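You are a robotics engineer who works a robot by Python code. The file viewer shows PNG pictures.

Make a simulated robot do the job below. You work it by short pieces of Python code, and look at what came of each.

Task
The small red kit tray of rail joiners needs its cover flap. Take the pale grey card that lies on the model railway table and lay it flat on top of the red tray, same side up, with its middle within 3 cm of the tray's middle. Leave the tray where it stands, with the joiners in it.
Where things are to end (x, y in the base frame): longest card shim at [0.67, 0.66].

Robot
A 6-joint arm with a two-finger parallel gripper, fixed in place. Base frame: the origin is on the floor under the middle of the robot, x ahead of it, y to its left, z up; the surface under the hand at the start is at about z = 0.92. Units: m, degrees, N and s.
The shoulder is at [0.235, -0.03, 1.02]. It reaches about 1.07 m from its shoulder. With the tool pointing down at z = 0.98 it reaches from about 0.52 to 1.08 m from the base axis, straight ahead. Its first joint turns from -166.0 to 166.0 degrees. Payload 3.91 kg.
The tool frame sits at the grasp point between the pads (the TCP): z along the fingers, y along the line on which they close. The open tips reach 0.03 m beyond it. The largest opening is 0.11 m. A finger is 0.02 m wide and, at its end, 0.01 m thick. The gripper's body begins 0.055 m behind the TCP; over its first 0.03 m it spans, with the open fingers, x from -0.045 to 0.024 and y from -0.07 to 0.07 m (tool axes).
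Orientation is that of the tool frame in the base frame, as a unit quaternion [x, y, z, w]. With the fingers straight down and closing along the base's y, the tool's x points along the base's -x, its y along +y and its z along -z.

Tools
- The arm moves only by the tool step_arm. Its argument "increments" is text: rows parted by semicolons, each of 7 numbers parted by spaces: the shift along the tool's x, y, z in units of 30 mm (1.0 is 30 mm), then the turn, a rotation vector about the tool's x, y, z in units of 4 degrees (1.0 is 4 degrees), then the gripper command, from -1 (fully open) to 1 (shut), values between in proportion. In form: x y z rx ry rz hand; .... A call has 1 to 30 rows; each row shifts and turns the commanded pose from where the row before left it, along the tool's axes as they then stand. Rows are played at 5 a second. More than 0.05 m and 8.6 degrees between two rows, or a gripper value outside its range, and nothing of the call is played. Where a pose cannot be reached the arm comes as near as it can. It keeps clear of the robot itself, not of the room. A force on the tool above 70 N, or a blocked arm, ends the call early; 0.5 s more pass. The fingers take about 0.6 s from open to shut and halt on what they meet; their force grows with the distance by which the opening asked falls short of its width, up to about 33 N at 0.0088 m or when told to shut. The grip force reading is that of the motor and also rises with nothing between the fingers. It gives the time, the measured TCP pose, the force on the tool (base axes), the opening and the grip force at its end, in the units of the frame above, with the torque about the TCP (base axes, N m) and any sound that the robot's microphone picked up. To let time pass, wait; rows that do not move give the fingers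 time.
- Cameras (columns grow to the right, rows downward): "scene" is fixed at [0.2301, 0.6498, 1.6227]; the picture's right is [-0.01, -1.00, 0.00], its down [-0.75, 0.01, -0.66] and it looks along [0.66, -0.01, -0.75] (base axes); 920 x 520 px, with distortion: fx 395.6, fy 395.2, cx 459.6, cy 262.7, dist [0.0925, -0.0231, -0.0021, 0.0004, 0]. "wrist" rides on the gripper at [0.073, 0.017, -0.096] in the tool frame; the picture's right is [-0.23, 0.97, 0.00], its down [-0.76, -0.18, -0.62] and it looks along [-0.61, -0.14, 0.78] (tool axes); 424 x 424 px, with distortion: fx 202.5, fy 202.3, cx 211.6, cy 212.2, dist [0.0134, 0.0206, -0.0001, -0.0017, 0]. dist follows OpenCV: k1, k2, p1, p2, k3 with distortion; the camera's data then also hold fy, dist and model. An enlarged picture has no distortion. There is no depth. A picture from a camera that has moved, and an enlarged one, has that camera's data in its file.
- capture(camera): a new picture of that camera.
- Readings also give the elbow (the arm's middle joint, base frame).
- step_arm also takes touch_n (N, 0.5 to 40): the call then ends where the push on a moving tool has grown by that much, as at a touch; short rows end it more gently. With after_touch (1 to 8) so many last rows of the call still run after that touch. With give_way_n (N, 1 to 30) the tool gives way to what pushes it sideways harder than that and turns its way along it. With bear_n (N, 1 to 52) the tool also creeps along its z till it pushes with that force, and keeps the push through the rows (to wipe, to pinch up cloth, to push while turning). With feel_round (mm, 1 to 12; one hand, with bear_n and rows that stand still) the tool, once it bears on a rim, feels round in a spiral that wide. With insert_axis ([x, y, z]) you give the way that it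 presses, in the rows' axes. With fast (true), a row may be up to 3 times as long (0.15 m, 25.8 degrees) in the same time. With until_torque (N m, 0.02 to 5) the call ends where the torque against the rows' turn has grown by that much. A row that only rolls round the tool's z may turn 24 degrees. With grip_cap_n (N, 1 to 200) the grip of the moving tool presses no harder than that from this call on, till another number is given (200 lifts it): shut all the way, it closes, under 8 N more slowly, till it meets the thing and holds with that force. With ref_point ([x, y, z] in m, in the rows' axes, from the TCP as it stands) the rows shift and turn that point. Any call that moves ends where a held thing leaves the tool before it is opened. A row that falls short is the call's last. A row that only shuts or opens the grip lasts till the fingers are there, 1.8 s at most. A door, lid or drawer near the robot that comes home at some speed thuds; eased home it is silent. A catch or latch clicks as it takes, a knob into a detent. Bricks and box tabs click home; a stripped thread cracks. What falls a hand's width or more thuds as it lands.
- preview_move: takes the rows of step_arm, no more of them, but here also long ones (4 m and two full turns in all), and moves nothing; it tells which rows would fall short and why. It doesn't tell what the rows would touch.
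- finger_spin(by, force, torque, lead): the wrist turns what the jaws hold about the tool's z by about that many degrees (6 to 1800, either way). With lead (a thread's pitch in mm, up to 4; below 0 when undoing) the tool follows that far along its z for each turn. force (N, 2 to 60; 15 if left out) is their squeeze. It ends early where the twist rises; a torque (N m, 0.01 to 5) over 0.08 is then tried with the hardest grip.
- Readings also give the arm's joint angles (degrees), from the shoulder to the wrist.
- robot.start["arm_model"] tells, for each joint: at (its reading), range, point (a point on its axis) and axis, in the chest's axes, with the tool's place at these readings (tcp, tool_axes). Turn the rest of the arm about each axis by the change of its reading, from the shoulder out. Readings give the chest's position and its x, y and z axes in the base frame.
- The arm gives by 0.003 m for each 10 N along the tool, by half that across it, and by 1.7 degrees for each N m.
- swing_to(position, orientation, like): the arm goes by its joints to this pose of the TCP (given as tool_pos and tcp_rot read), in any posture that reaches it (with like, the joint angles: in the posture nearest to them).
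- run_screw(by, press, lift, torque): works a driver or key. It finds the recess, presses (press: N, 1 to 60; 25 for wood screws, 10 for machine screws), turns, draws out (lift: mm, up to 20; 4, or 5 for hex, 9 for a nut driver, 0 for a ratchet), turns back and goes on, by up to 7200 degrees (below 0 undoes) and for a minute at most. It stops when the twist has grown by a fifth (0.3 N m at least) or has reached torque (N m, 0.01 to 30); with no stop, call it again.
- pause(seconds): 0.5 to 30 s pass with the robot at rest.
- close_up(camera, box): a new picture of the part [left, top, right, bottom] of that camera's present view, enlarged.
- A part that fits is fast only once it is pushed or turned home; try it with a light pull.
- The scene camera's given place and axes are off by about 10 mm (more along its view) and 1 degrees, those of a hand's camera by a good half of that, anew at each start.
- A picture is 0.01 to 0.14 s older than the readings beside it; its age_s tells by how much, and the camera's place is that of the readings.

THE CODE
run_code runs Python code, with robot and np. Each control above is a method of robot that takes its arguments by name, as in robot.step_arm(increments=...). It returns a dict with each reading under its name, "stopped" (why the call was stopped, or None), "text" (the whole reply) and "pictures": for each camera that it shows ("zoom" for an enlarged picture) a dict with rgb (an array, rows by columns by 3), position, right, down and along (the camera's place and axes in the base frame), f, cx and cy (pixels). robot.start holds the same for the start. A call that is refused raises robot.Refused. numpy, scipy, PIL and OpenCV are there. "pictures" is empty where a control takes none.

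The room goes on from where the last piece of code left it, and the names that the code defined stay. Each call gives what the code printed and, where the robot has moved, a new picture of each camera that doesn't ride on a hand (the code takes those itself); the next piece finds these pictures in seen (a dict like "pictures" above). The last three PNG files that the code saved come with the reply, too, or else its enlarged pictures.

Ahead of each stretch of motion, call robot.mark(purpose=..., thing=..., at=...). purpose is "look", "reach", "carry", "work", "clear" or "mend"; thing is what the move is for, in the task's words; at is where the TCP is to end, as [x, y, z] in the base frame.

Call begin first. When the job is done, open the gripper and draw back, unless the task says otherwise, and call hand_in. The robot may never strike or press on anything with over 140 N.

Request:
begin()

```text
The code runs in /workdir/runs/start0.
time: 0.0
tool_pos: [0.4005, 0.4882, 1.1115]
tcp_rot: [0.0, 1.0, -0.001, 0.0]
contact_force: [0.4, -1.3, -0.5]
torque: [0.0, 0.03, -0.03]
opening: 0.1097
gripper_force: 0.0
joint angles: [-72.2, 11.7, 0.0, 99.4, 0.0, 68.9, 72.2]
elbow: [0.275, 0.0922, 1.4337]
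chest position: [0.2356, -0.0, 1.0188]
chest axes: [[1.0, 0.0, -0.0001], [0.0, 1.0, -0.0001], [0.0001, 0.0001, 1.0]]
at 0 s; pictures: scene
```

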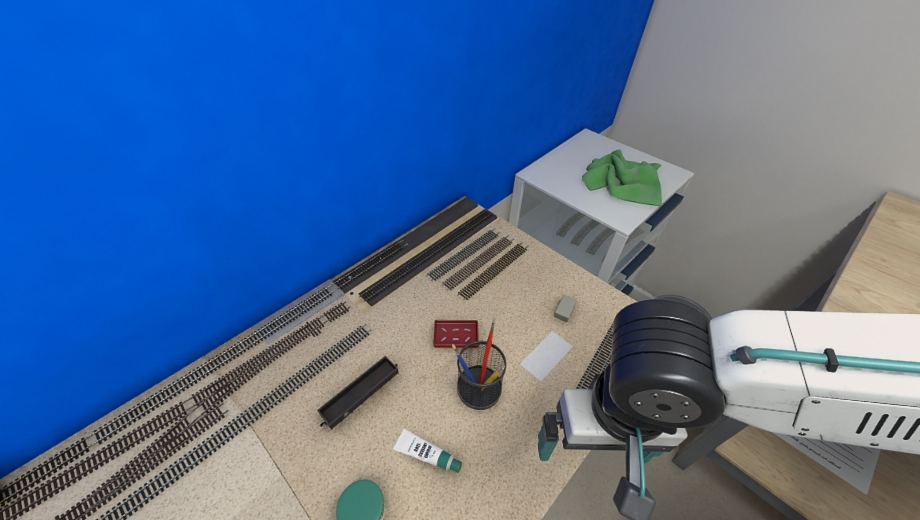

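```python
from PIL import Image
import cv2
print(robot.start.keys())
print(robot.start['arm_model'])
s=robot.start['pictures']['scene']
print({k:v for k,v in s.items() if k!='rgb'})
z=robot.close_up(camera='scene',box=[410,270,650,430])
print(z['text'])
Image.fromarray(z['pictures']['zoom']['rgb']).save('z1.png')
w=robot.capture(camera='wrist')
print({k:v for k,v in w['pictures']['wrist'].items() if k!='rgb'})
Image.fromarray(w['pictures']['wrist']['rgb']).resize((848,848),Image.LANCZOS).save('w1.png')
```

```text
dict_keys(['stopped', 'text', 'time', 'tool_pos', 'tcp_rot', 'contact_force', 'torque', 'opening', 'gripper_force', 'joint angles', 'elbow', 'chest position', 'chest axes', 'pictures', 'arm_model'])
{'at': [-72.25, 11.65, 0.0, 99.44, 0.01, 68.88, 72.24], 'range': [[-164.0, 164.0], [-84.0, 118.0], [0.0, 0.0], [2.0, 147.0], [-164.0, 164.0], [-115.0, 115.0], [-172.0, 172.0]], 'point': [[-0.0001, -0.0301, -0.1499], [-0.0001, -0.0301, 0.0001], [0.0078, -0.0053, 0.1264], [0.0387, 0.0912, 0.4129], [0.0824, 0.2277, 0.402], [0.1656, 0.4875, 0.2968], [0.1656, 0.4875, 0.2268]], 'axis': [[0.0001, 0.0001, -1.0], [-0.9524, 0.3049, -0.0001], [0.0, 0.0, 0.0], [-0.9524, 0.3049, -0.0001], [0.2845, 0.8886, -0.3597], [-0.9524, 0.3049, 0.0], [0.0001, 0.0005, -1.0]], 'slides': [False, False, False, False, False, False, False], 'tcp': [0.1656, 0.4876, 0.0918], 'tool_axes': [[-1.0, -0.0001, -0.0001], [-0.0001, 1.0, 0.0005], [0.0001, 0.0005, -1.0]]}
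{'position': array([0.2301, 0.6498, 1.6227]), 'right': array([-0.0147, -0.9999,  0.    ]), 'down': array([-0.7476,  0.011 , -0.664 ]), 'along': array([ 0.664 , -0.0097, -0.7477]), 'f': 395.6, 'cx': 459.6, 'cy': 262.7, 'fy': 395.2, 'dist': array([ 0.0925, -0.0231, -0.0021,  0.0004,  0.    ]), 'model': 'radial', 'age_s': 0.103}
3.28 times; it has an f, cx and cy of its own
{'position': array([0.3297, 0.5056, 1.2072]), 'right': array([0.2254, 0.9743, 0.0011]), 'down': array([ 0.7622, -0.1771,  0.6225]), 'along': array([ 0.6067, -0.1396, -0.7825]), 'f': 202.5, 'cx': 211.6, 'cy': 212.2, 'fy': 202.3, 'dist': array([ 0.0134,  0.0206, -0.0001, -0.0017,  0.    ]), 'model': 'radial', 'age_s': 0.036}
at 0 s; pictures: z1.png, w1.png
```

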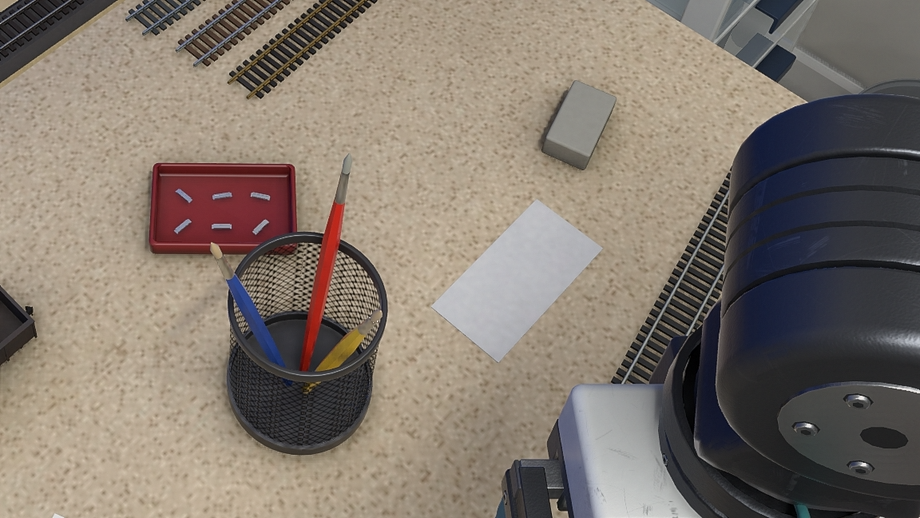

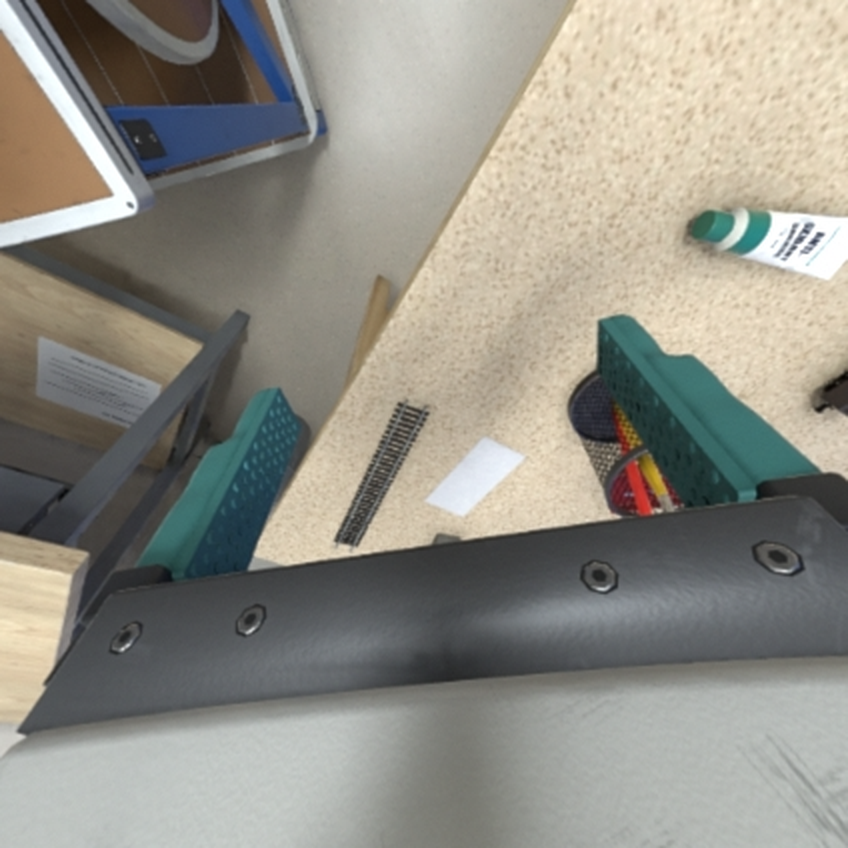

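```python
def ray(p,u,v):
    if 'dist' in p and p.get('dist') is not None and np.any(p['dist']):
        K=np.array([[p['f'],0,p['cx']],[0,p.get('fy',p['f']),p['cy']],[0,0,1]])
        x,y=cv2.undistortPoints(np.array([[[u,v]]],float),K,np.array(p['dist'],float))[0,0]
    else:
        x=(u-p['cx'])/p['f'];y=(v-p['cy'])/p.get('fy',p['f'])
    d=np.array(p['along'])+x*np.array(p['right'])+y*np.array(p['down'])
    return np.array(p['position']),d/np.linalg.norm(d)
def onz(p,u,v,z=0.92):
    o,d=ray(p,u,v); return o+d*(z-o[2])/d[2]
def tri(*rs):
    A=np.zeros((3,3));b=np.zeros(3)
    for o,d in rs:
        M=np.eye(3)-np.outer(d,d);A+=M;b+=M@o
    x=np.linalg.solve(A,b)
    return x,[np.linalg.norm(np.cross(x-o,d)) for o,d in rs]
np.set_printoptions(precision=4,suppress=True)
z1=z['pictures']['zoom']; w0=w['pictures']['wrist']
zc=robot.close_up(camera='scene',box=[505,320,585,390])['pictures']['zoom']
Image.fromarray(zc['rgb']).save('zc.png')
zt=robot.close_up(camera='scene',box=[420,305,520,415])['pictures']['zoom']
Image.fromarray(zt['rgb']).save('zt.png')
wc=robot.close_up(camera='wrist',box=[200,202,274,276])['pictures']['zoom']
Image.fromarray(wc['rgb']).save('wc.png')
for p in (zc,zt,wc): print(p['rgb'].shape,{k:v for k,v in p.items() if k!='rgb'})
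```

```text
(518, 920, 3) {'position': array([0.2301, 0.6498, 1.6227]), 'right': array([-0.0147, -0.9999,  0.    ]), 'down': array([-0.7476,  0.011 , -0.664 ]), 'along': array([ 0.664 , -0.0097, -0.7477]), 'f': 2943.9, 'cx': -169.3, 'cy': -423.1, 'age_s': 0.103}
(518, 920, 3) {'position': array([0.2301, 0.6498, 1.6227]), 'right': array([-0.0147, -0.9999,  0.    ]), 'down': array([-0.7476,  0.011 , -0.664 ]), 'along': array([ 0.664 , -0.0097, -0.7477]), 'f': 1885.4, 'cx': 410.5, 'cy': -201.5, 'age_s': 0.103}
(424, 424, 3) {'position': array([0.3297, 0.5056, 1.2072]), 'right': array([0.2254, 0.9743, 0.0011]), 'down': array([ 0.7622, -0.1771,  0.6225]), 'along': array([ 0.6067, -0.1396, -0.7825]), 'f': 1160.1, 'cx': 66.3, 'cy': 58.6, 'age_s': 0.036}
at 0 s; pictures: zc.png, zt.png, wc.png
```

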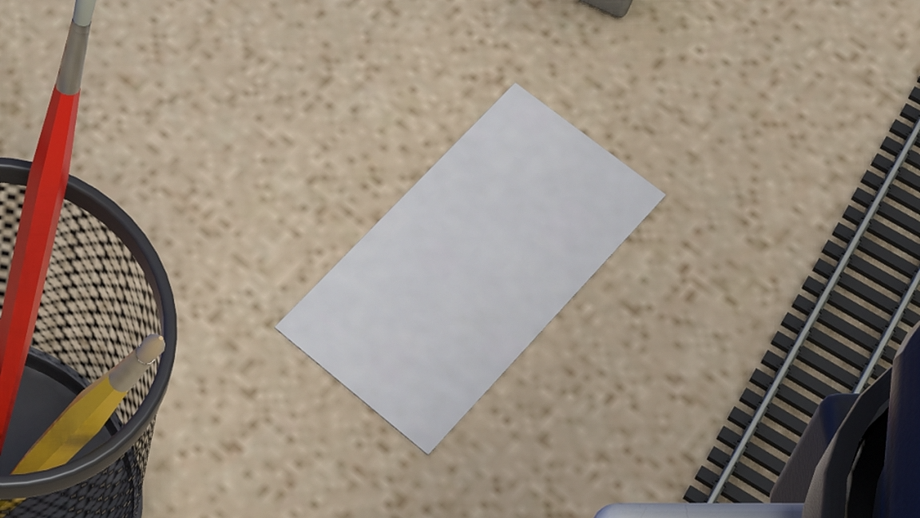

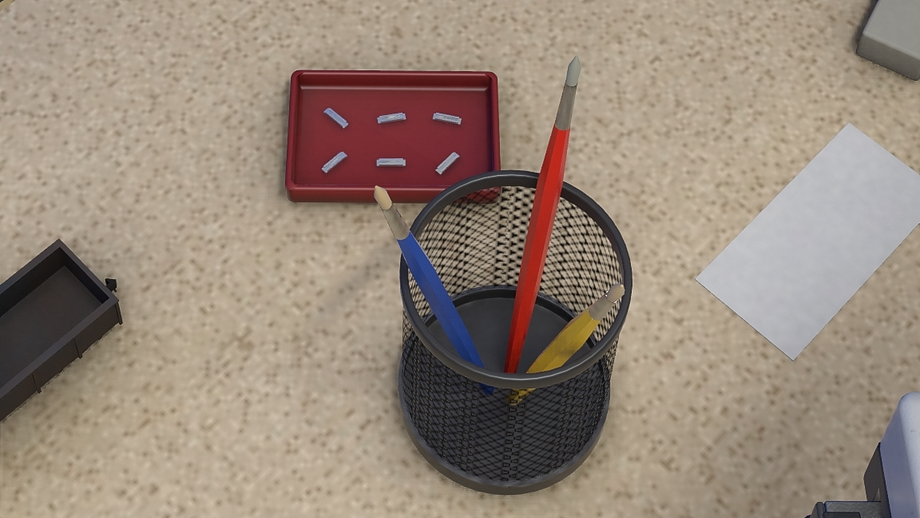

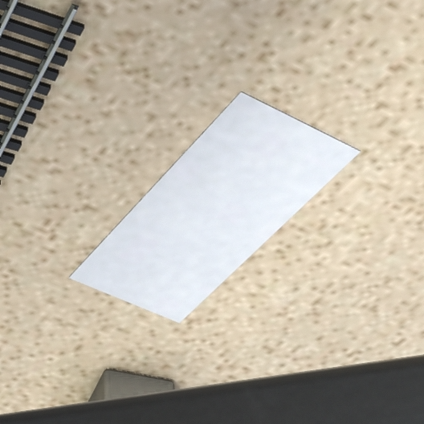

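```python
cs=[(276,327),(429,454),(665,195),(516,83)]
cw=[(360.5,152),(241,92),(69,277),(180,323)]
for a,b in zip(cs,cw):
    print(onz(zc,*a),onz(wc,*b),tri(ray(zc,*a),ray(wc,*b)))
for P in (np.array([onz(zc,*a) for a in cs]),np.array([onz(wc,*a) for a in cw])):
    print(P.mean(0),[ (np.linalg.norm(P[(i+1)%4]-P[i]).round(4), np.degrees(np.arctan2(*(P[(i+1)%4]-P[i])[[1,0]])).round(1)) for i in range(4)])
print('edge wrist')
for uv in [(574,0),(500,135),(430,255),(360,370),(300,468),(253,556)]: print(onz(w0,uv[0]/2,uv[1]/2))
print('edge scene')
for uv in [(543,519),(585,455),(500,218),(632,297)]: print(onz(s,*uv))
print('track')
for uv in [(399,402),(430,408),(358,547),(334,543)]: print(onz(w0,uv[0]/2,uv[1]/2))
print('tray')
for uv in [(291,70),(497,72),(501,190),(286,189)]: print(onz(zt,*uv,0.932))
print('cup base')
for uv in [(399,390),(610,390),(505,494)]: print(onz(zt,*uv,0.92))
for zz in (1.0,1.02,1.04):
  print([onz(zt,*uv,zz) for uv in [(400,275),(632,280),(516,388),(510,170)]])
print('block',[onz(z1,*uv,0.92) for uv in [(542,152),(585,170)]])
print('tube',[onz(s,*uv,0.93) for uv in [(460,466),(400,440)]], onz(w0,345,113,0.93))
Image.fromarray(robot.close_up(camera='scene',box=[480,380,680,520])['pictures']['zoom']['rgb']).save('a.png')
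Image.fromarray(robot.close_up(camera='wrist',box=[110,120,280,290])['pictures']['zoom']['rgb']).resize((848,848),Image.LANCZOS).save('b.png')
Image.fromarray(robot.close_up(camera='scene',box=[518,362,548,382])['pictures']['zoom']['rgb']).save('c.png')
```

```text
[0.5913 0.5286 0.92  ] [0.6142 0.5422 0.92  ] (array([0.5674, 0.5364, 0.967 ]), [np.float64(0.00032695794126076996), np.float64(0.0003269579412605608)])
[0.5558 0.494  0.92  ] [0.5786 0.5064 0.92  ] (array([0.5299, 0.5063, 0.9761]), [np.float64(0.00013795331978004477), np.float64(0.00013795331978015354)])
[0.6284 0.4195 0.92  ] [0.6538 0.4319 0.92  ] (array([0.5978, 0.4408, 0.9716]), [np.float64(0.004254876328875532), np.float64(0.004254876328875628)])
[0.6639 0.4537 0.92  ] [0.6895 0.4677 0.92  ] (array([0.6334, 0.4704, 0.9668]), [np.float64(0.0036637470695211186), np.float64(0.0036637470695211624)])
[0.6099 0.4739 0.92  ] [(np.float64(0.0496), np.float64(-135.7)), (np.float64(0.104), np.float64(-45.7)), (np.float64(0.0493), np.float64(43.9)), (np.float64(0.1044), np.float64(134.1))]
[0.634 0.487 0.92 ] [(np.float64(0.0505), np.float64(-134.8)), (np.float64(0.1058), np.float64(-44.7)), (np.float64(0.0506), np.float64(45.0)), (np.float64(0.1059), np.float64(135.3))]
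edge wrist
[0.3134 0.5849 0.92  ]
[0.3557 0.5453 0.92  ]
[0.4103 0.4921 0.92  ]
[0.4853 0.4169 0.92  ]
[0.5785 0.3234 0.92  ]
[0.7044 0.2079 0.92  ]
edge scene
[0.3454 0.5252 0.92  ]
[0.4312 0.4427 0.92  ]
[1.0101 0.532  0.92  ]
[0.7485 0.268  0.92  ]
track
[0.5234 0.4395 0.92  ]
[0.5358 0.4643 0.92  ]
[0.7167 0.3368 0.92  ]
[0.7026 0.3119 0.92  ]
tray
[0.6865 0.6951 0.932 ]
[0.6842 0.6056 0.932 ]
[0.6264 0.6066 0.932 ]
[0.6281 0.6955 0.932 ]
cup base
[0.5458 0.6497 0.92  ]
[0.5446 0.5674 0.92  ]
[0.5044 0.6103 0.92  ]
[array([0.5533, 0.6489, 1.    ]), array([0.5501, 0.5654, 1.    ]), array([0.51  , 0.6092, 1.    ]), array([0.5958, 0.6071, 1.    ])]
[array([0.5429, 0.6489, 1.02  ]), array([0.5398, 0.5681, 1.02  ]), array([0.501 , 0.6106, 1.02  ]), array([0.584 , 0.6084, 1.02  ])]
[array([0.5325, 0.6489, 1.04  ]), array([0.5295, 0.5708, 1.04  ]), array([0.492 , 0.6119, 1.04  ]), array([0.5723, 0.6098, 1.04  ])]
block [array([0.699 , 0.4445, 0.92  ]), array([0.6848, 0.4193, 0.92  ])]
tube [array([0.4134, 0.6466, 0.93  ]), array([0.4537, 0.7452, 0.93  ])] [0.4283 0.6539 0.93  ]
at 0 s; pictures: a.png, b.png, c.png
```

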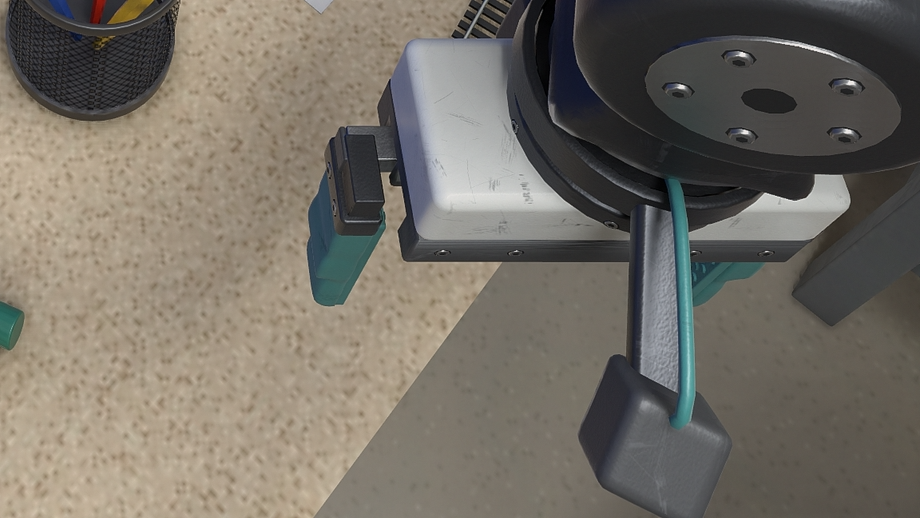

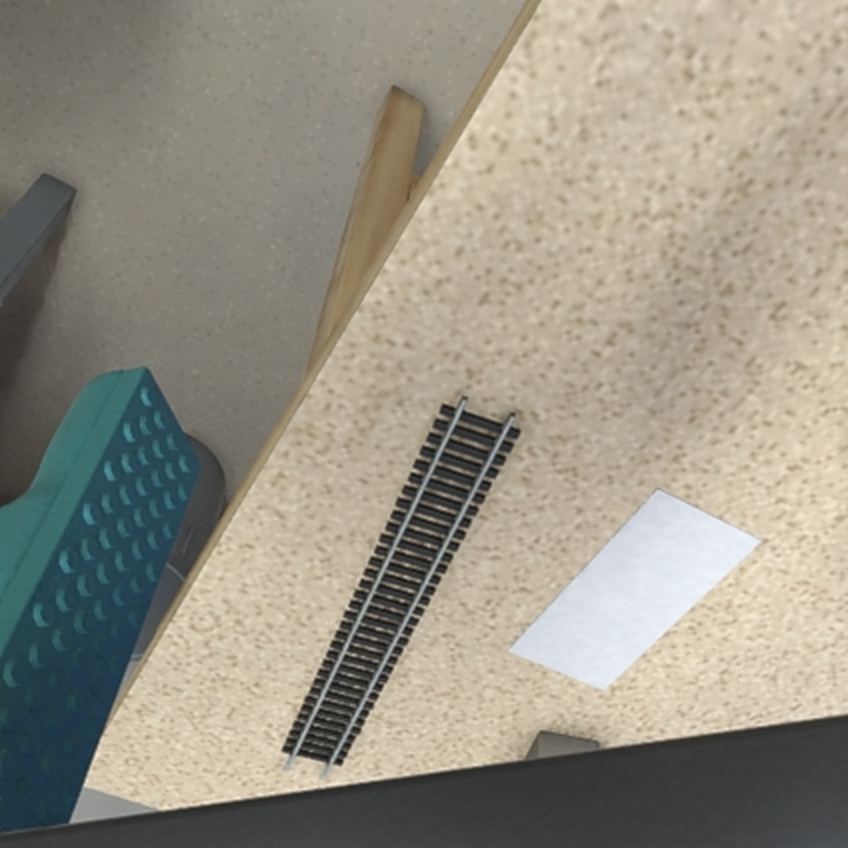

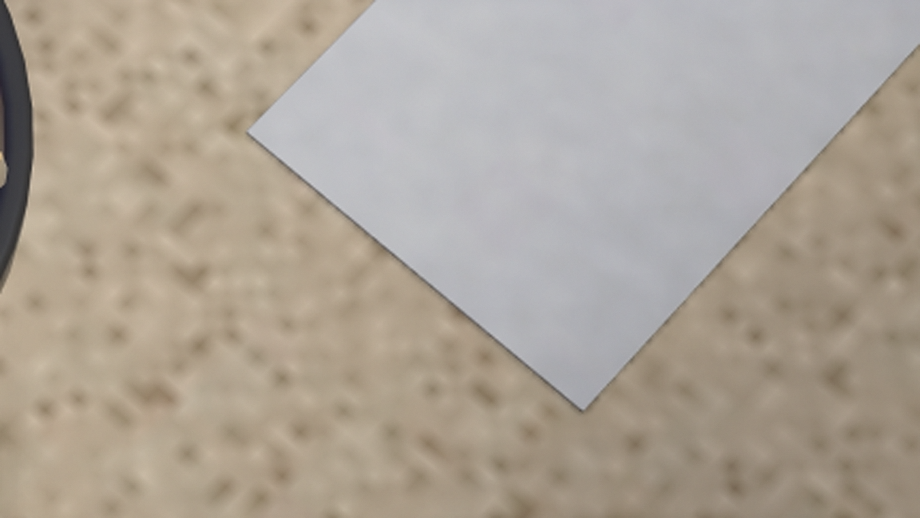

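```python
fr=robot.close_up(camera='wrist',box=[285,145,365,225])['pictures']['zoom']
fl=robot.close_up(camera='wrist',box=[90,180,170,260])['pictures']['zoom']
Image.fromarray(np.hstack([fl['rgb'],fr['rgb']])).resize((1696,848),Image.LANCZOS).save('a.png')
zg=robot.close_up(camera='scene',box=[500,290,760,520])['pictures']['zoom']
Image.fromarray(zg['rgb']).resize((1840,1036),Image.LANCZOS).save('b.png')
wcup=robot.close_up(camera='wrist',box=[270,175,360,265])['pictures']['zoom']
Image.fromarray(wcup['rgb']).resize((848,848),Image.LANCZOS).save('c.png')
```

```text
at 0 s; pictures: a.png, b.png, c.png
```

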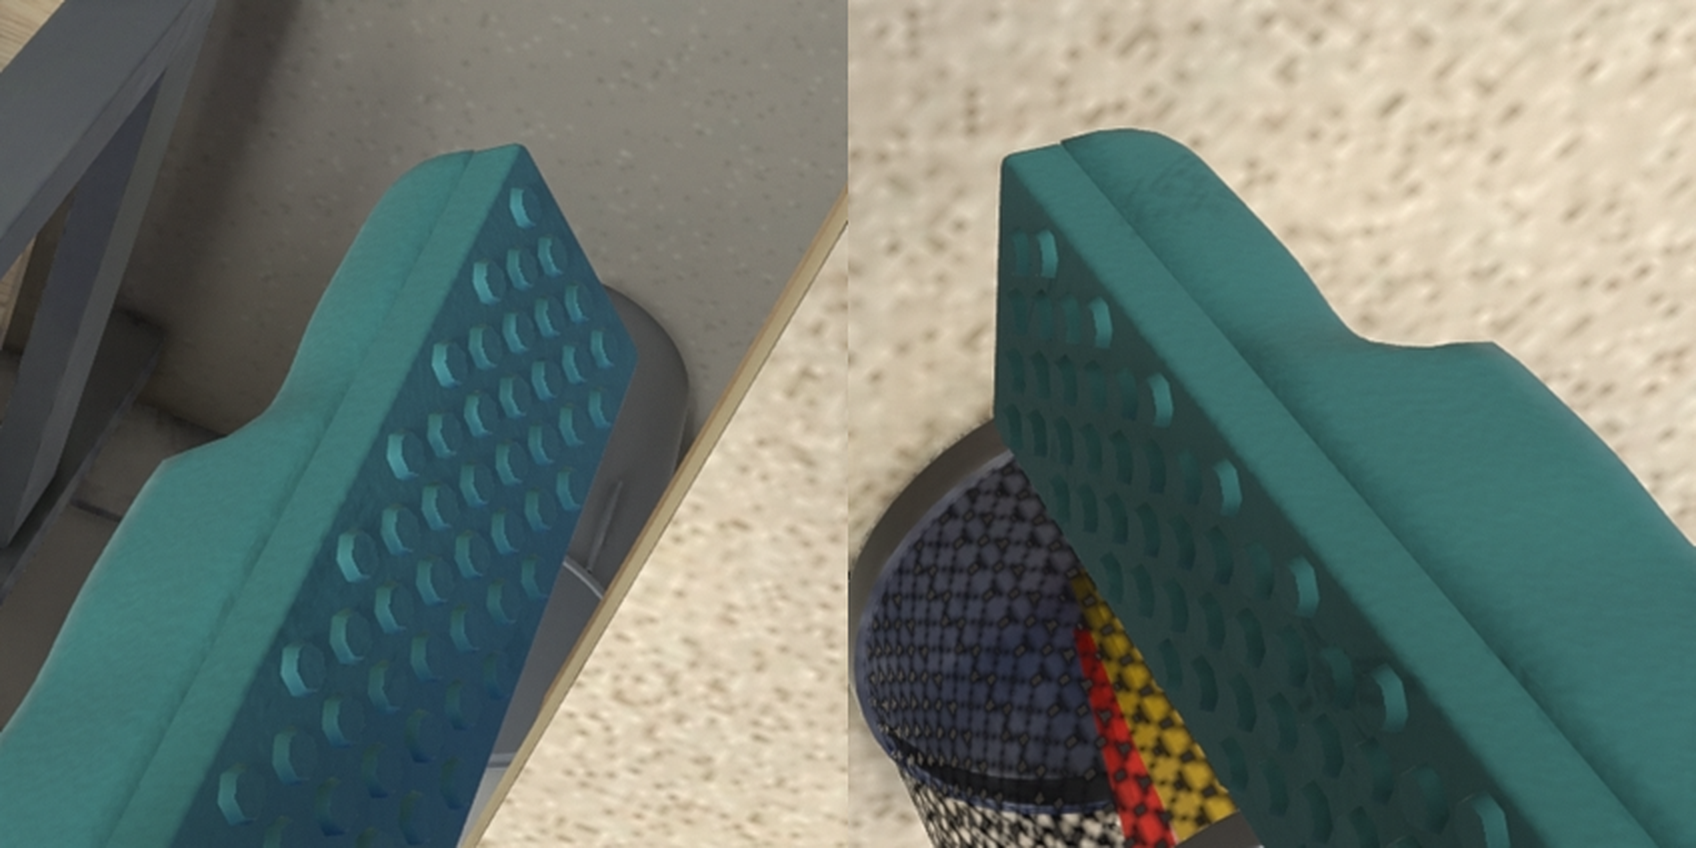

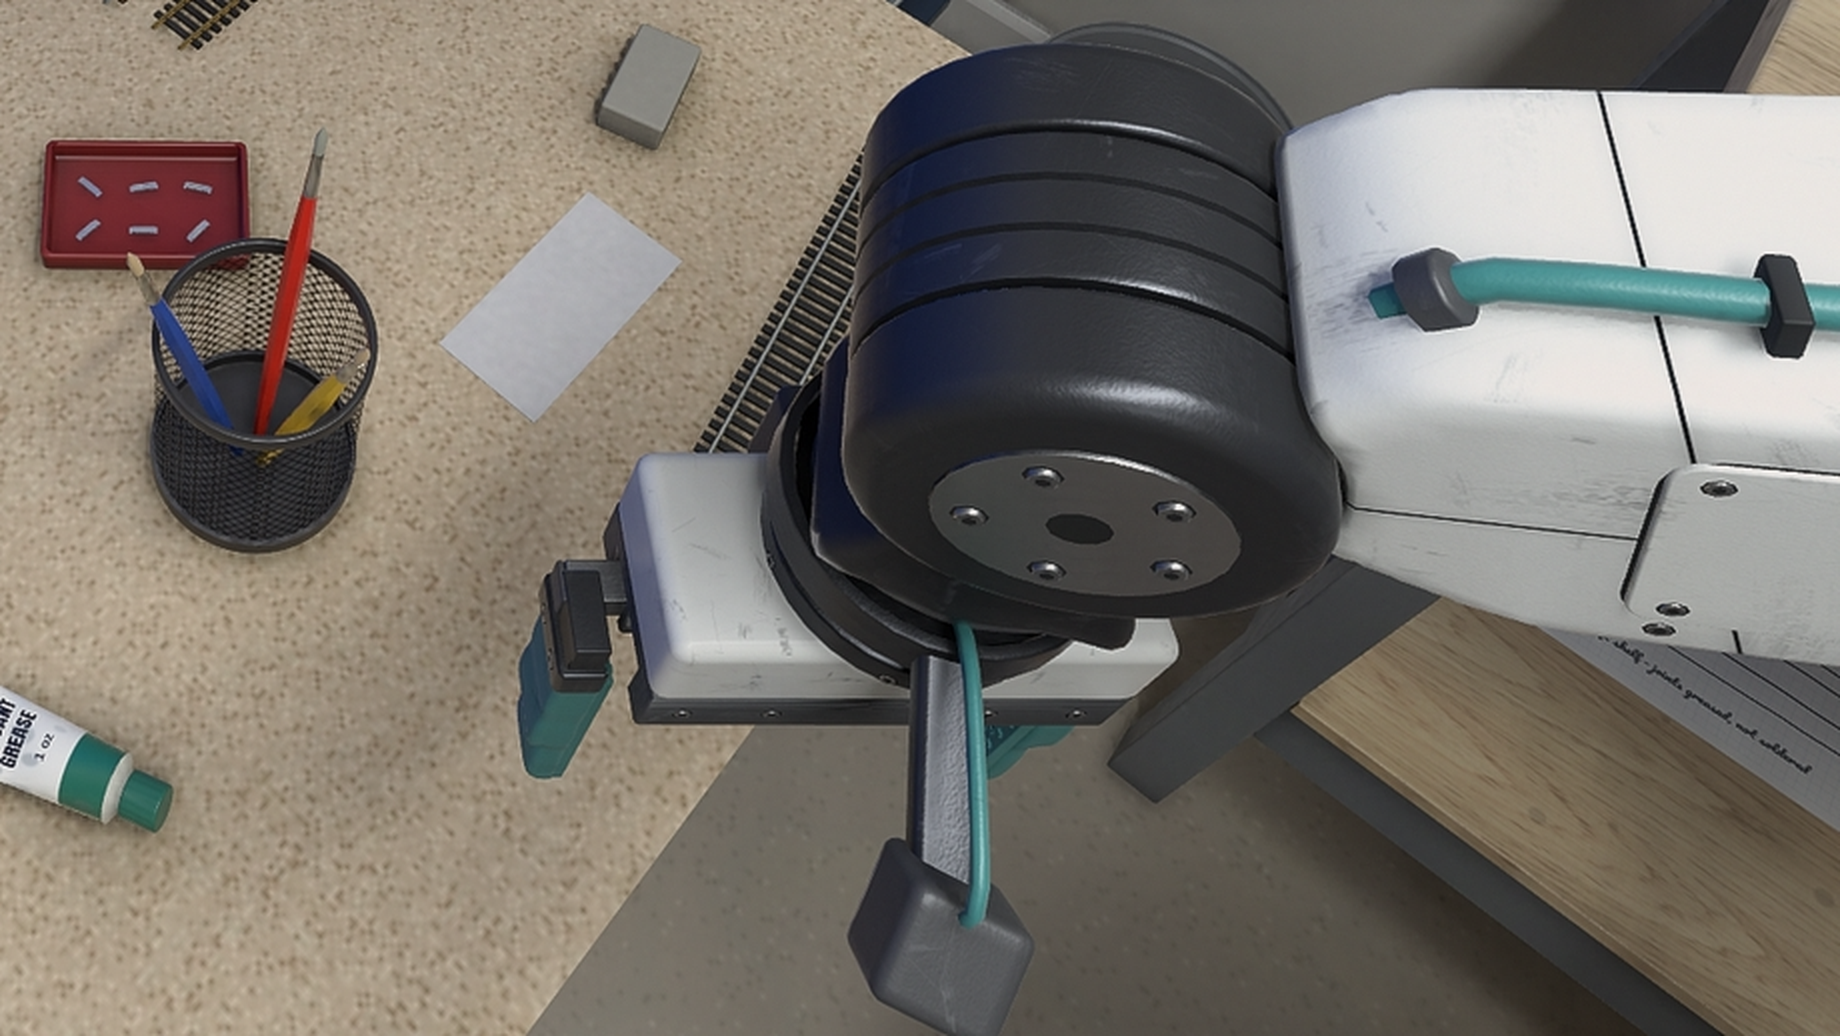

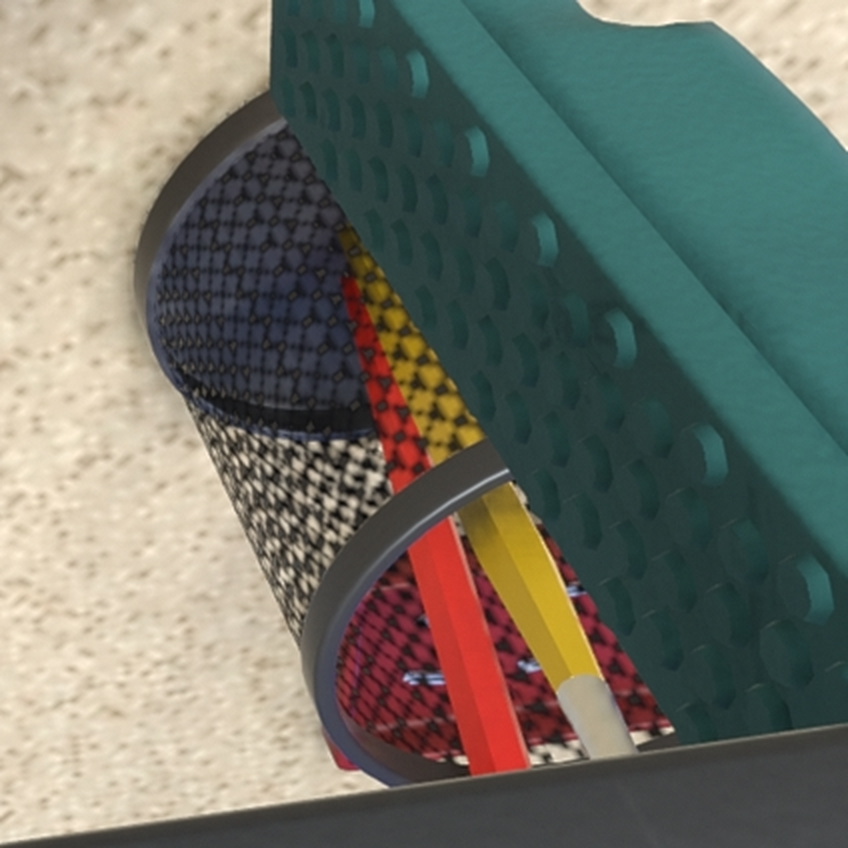

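```python
from scipy.spatial.transform import Rotation as Rot
def proj(p,X):
    d=np.atleast_2d(X)-p['position']
    c=np.stack([d@p['right'],d@p['down'],d@p['along']],1)
    if p.get('dist') is not None:
        K=np.array([[p['f'],0,p['cx']],[0,p.get('fy',p['f']),p['cy']],[0,0,1]])
        return cv2.projectPoints(c,np.zeros(3),np.zeros(3),K,np.array(p['dist'],float))[0][:,0]
    return np.stack([p['cx']+p['f']*c[:,0]/c[:,2],p['cy']+p['f']*c[:,1]/c[:,2]],1)
r0=robot.start
P0=np.array(r0['tool_pos']);R0=Rot.from_quat(r0['tcp_rot'])
print(P0,r0['tcp_rot'])
def totool(p,u,v,ax,val,P=P0,R=R0):
    o,d=ray(p,u,v);o=R.inv().apply(o-P);d=R.inv().apply(d)
    return o+d*(val-o[ax])/d[ax]
print(R0.inv().apply(w0['position']-P0))
for p,uv in [(fl,(523/2,144/2)),(fl,(639/2,354/2)),(fr,((1002-848)/2,156/2)),(fr,((993-848)/2,420/2))]:
    print(totool(p,*uv,2,0.03))
print('body front lower edge', [totool(w0,u/2,v/2,2,-0.055) for u,v in [(120,592),(808,497)]])
print('scene body', [totool(zg,u/2,v/2,2,-0.095) for u,v in [(645,455),(670,665),(1178,660)]])
print('scene finger tip', [totool(zg,u/2,v/2,2,0.03) for u,v in [(560,778),(990,778)]])
for zz in (-0.10,-0.115,-0.13): print('scene cam', [totool(zg,u/2,v/2,2,zz) for u,v in [(895,840),(848,935),(880,1000),(1033,945)]])
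for n,uv in [('red',(576,57)),('blue',(377,186)),('yellow',(623,287))]:
    print(n,[onz(zt,*uv,zz) for zz in (1.05,1.08,1.11)])
print('yellow ferrule',tri(ray(zt,590,315),ray(wcup,580/2,682/2)))
print(w.keys())
```

```text
[0.4005 0.4882 1.1115] [0.0, 1.0, -0.001, 0.0]
[ 0.0708  0.0172 -0.0957]
[ 0.0024 -0.0525  0.03  ]
[-0.0169 -0.0522  0.03  ]
[0.0032 0.0609 0.03  ]
[-0.0162  0.0609  0.03  ]
body front lower edge [array([ 0.0134, -0.0534, -0.055 ]), array([ 0.0132,  0.0618, -0.055 ])]
scene body [array([-0.0141,  0.0442, -0.095 ]), array([ 0.0341,  0.0478, -0.095 ]), array([ 0.0348, -0.0641, -0.095 ])]
scene finger tip [array([0.0227, 0.0502, 0.03  ]), array([ 0.0245, -0.0679,  0.03  ])]
scene cam [array([ 0.071 ,  0.0101, -0.1   ]), array([ 0.0879,  0.0242, -0.1   ]), array([ 0.0992,  0.0209, -0.1   ]), array([ 0.0902, -0.0119, -0.1   ])]
scene cam [array([ 0.0746,  0.0155, -0.115 ]), array([ 0.091 ,  0.0292, -0.115 ]), array([ 0.1018,  0.026 , -0.115 ]), array([ 0.0932, -0.0056, -0.115 ])]
scene cam [array([ 0.0782,  0.021 , -0.13  ]), array([ 0.094 ,  0.0341, -0.13  ]), array([ 0.1044,  0.0311, -0.13  ]), array([ 0.0961,  0.0007, -0.13  ])]
red [array([0.6126, 0.5843, 1.05  ]), array([0.5926, 0.5877, 1.08  ]), array([0.5725, 0.5911, 1.11  ])]
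blue [array([0.5608, 0.6565, 1.05  ]), array([0.5435, 0.6561, 1.08  ]), array([0.5262, 0.6558, 1.11  ])]
yellow [array([0.5219, 0.5754, 1.05  ]), array([0.5066, 0.5793, 1.08  ]), array([0.4913, 0.5832, 1.11  ])]
yellow ferrule (array([0.5032, 0.5879, 1.0714]), [np.float64(0.002044505918513613), np.float64(0.0020445059185133095)])
dict_keys(['stopped', 'text', 'taken', 'pictures'])
at 0 s; pictures: none, as the robot has not moved
```

```python
from scipy.spatial.transform import Slerp
def Rdown(yaw):  # yaw of tool x in base
    a=np.radians(yaw);x=np.array([np.cos(a),np.sin(a),0]);zz=np.array([0,0,-1.]);return Rot.from_matrix(np.stack([x,np.cross(zz,x),zz],1))
def gcmd(op): return float(np.clip(1-op/0.055,-1,1))
def rows_from(P,R,poses):
    out=[]
    for p,r,g in poses:
        d=R.inv().apply(p-P)/0.03; rv=np.degrees((R.inv()*r).as_rotvec())/4
        out.append(' '.join('%.5f'%v for v in [*d,*rv,g]));P,R=p,r
    return '; '.join(out)
def ease(n):
    t=np.arange(1,n+1)/n;return t*t*(3-2*t)
def line(P,R,P1,R1,g0,g1,n):
    sl=Slerp([0,1],Rot.concatenate([R,R1]))
    return [(P+(P1-P)*t,sl(t),g0+(g1-g0)*t) for t in ease(n)]
def pose(r): return np.array(r['tool_pos']),Rot.from_quat(r['tcp_rot'])
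def tiles(n=3,sz=160):
    out=[]
    for y in (0,130):
        for x in (0,132,264):
            out.append(robot.close_up(camera='wrist',box=[x,y,x+sz,y+sz])['pictures']['zoom'])
    return out
views=[dict(r=r0,w=w0,t=tiles(),card=wc)]
P1=np.array([0.623,0.483,1.04]);R1=Rdown(135)
ps=line(P0,R0,P1,R1,-1,gcmd(0.068),11)
# sink mostly in the later part so the hand stays above the brushes while passing them
ps=[(np.array([p[0],p[1],P0[2]+(P1[2]-P0[2])*t**2]),r,g) for (p,r,g),t in zip(ps,ease(11))]
rows=rows_from(P0,R0,ps)
print(robot.preview_move(increments=rows)['text'])
robot.mark(purpose='reach',thing='pale grey card',at=P1.tolist())
r1=robot.step_arm(increments=rows);print(r1['text'])
w1=robot.capture(camera='wrist')['pictures']['wrist']
views.append(dict(r=r1,w=w1,t=tiles()))
Image.fromarray(w1['rgb']).resize((848,848),Image.LANCZOS).save('w1.png')
```

```text
every row is in reach
time: 2.6
tool_pos: [0.6246, 0.4825, 1.0394]
tcp_rot: [0.383, 0.924, 0.0, 0.0]
contact_force: [-0.1, -0.3, -0.1]
torque: [-0.03, 0.03, -0.02]
opening: 0.0691
gripper_force: 0.0
joint angles: [-52.8, 27.4, 0.0, 86.8, 0.1, 65.9, 97.6]
elbow: [0.3797, 0.1584, 1.3845]
joints allow a turn about the tool's z of: [70.0, -270.0]
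chest position: [0.2357, -0.0, 1.0188]
chest axes: [[1.0, 0.0, -0.0002], [0.0, 1.0, -0.0001], [0.0002, 0.0001, 1.0]]
at 3 s; pictures: scene, w1.png
```

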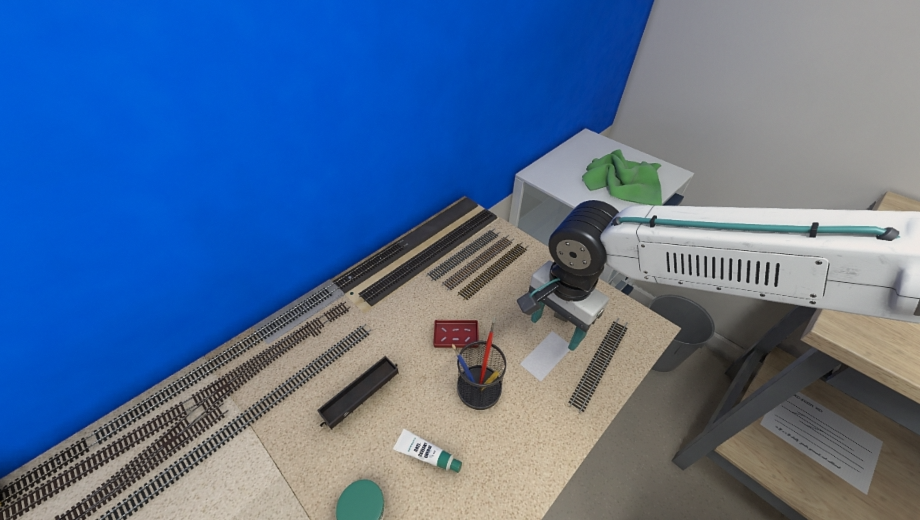

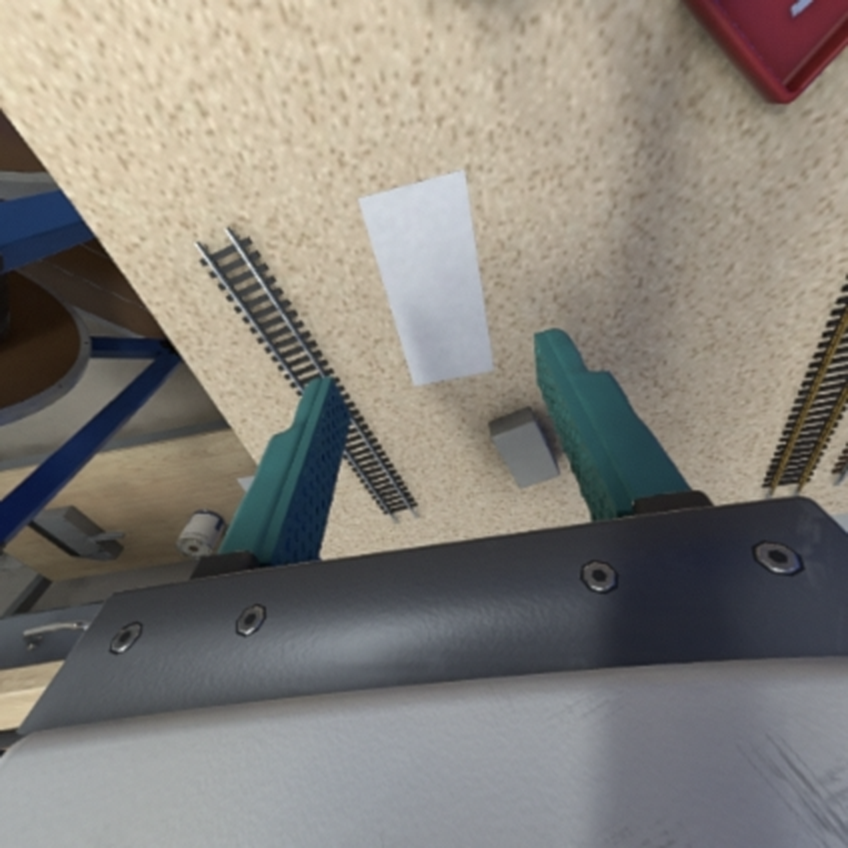

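```python
def cu(cam,box): return robot.close_up(camera=cam,box=box)['pictures']['zoom']
def sv(p,name,k=2):
    a=p['rgb'] if isinstance(p,dict) else p
    Image.fromarray(a).resize((a.shape[1]*k,a.shape[0]*k),Image.LANCZOS).save(name)
wc1=cu('wrist',[150,78,290,218]);sv(wc1,'a.png',3)
wt1=cu('wrist',[340,0,424,84]);sv(wt1,'b.png')
zg1=cu('scene',[420,250,640,420]);sv(zg1,'c.png')
print(r1['tool_pos'],r1['tcp_rot'],{k:v for k,v in w1.items() if k!='rgb'})
```

```text
[0.6246, 0.4825, 1.0394] [0.383, 0.924, 0.0, 0.0] {'position': array([0.5849, 0.5476, 1.1343]), 'right': array([ 0.8485,  0.5293, -0.0027]), 'down': array([ 0.4158, -0.6634,  0.6222]), 'along': array([ 0.3276, -0.529 , -0.7829]), 'f': 202.5, 'cx': 211.6, 'cy': 212.2, 'fy': 202.3, 'dist': array([ 0.0134,  0.0206, -0.0001, -0.0017,  0.    ]), 'model': 'radial', 'age_s': 0.034}
at 3 s; pictures: a.png, b.png, c.png
```

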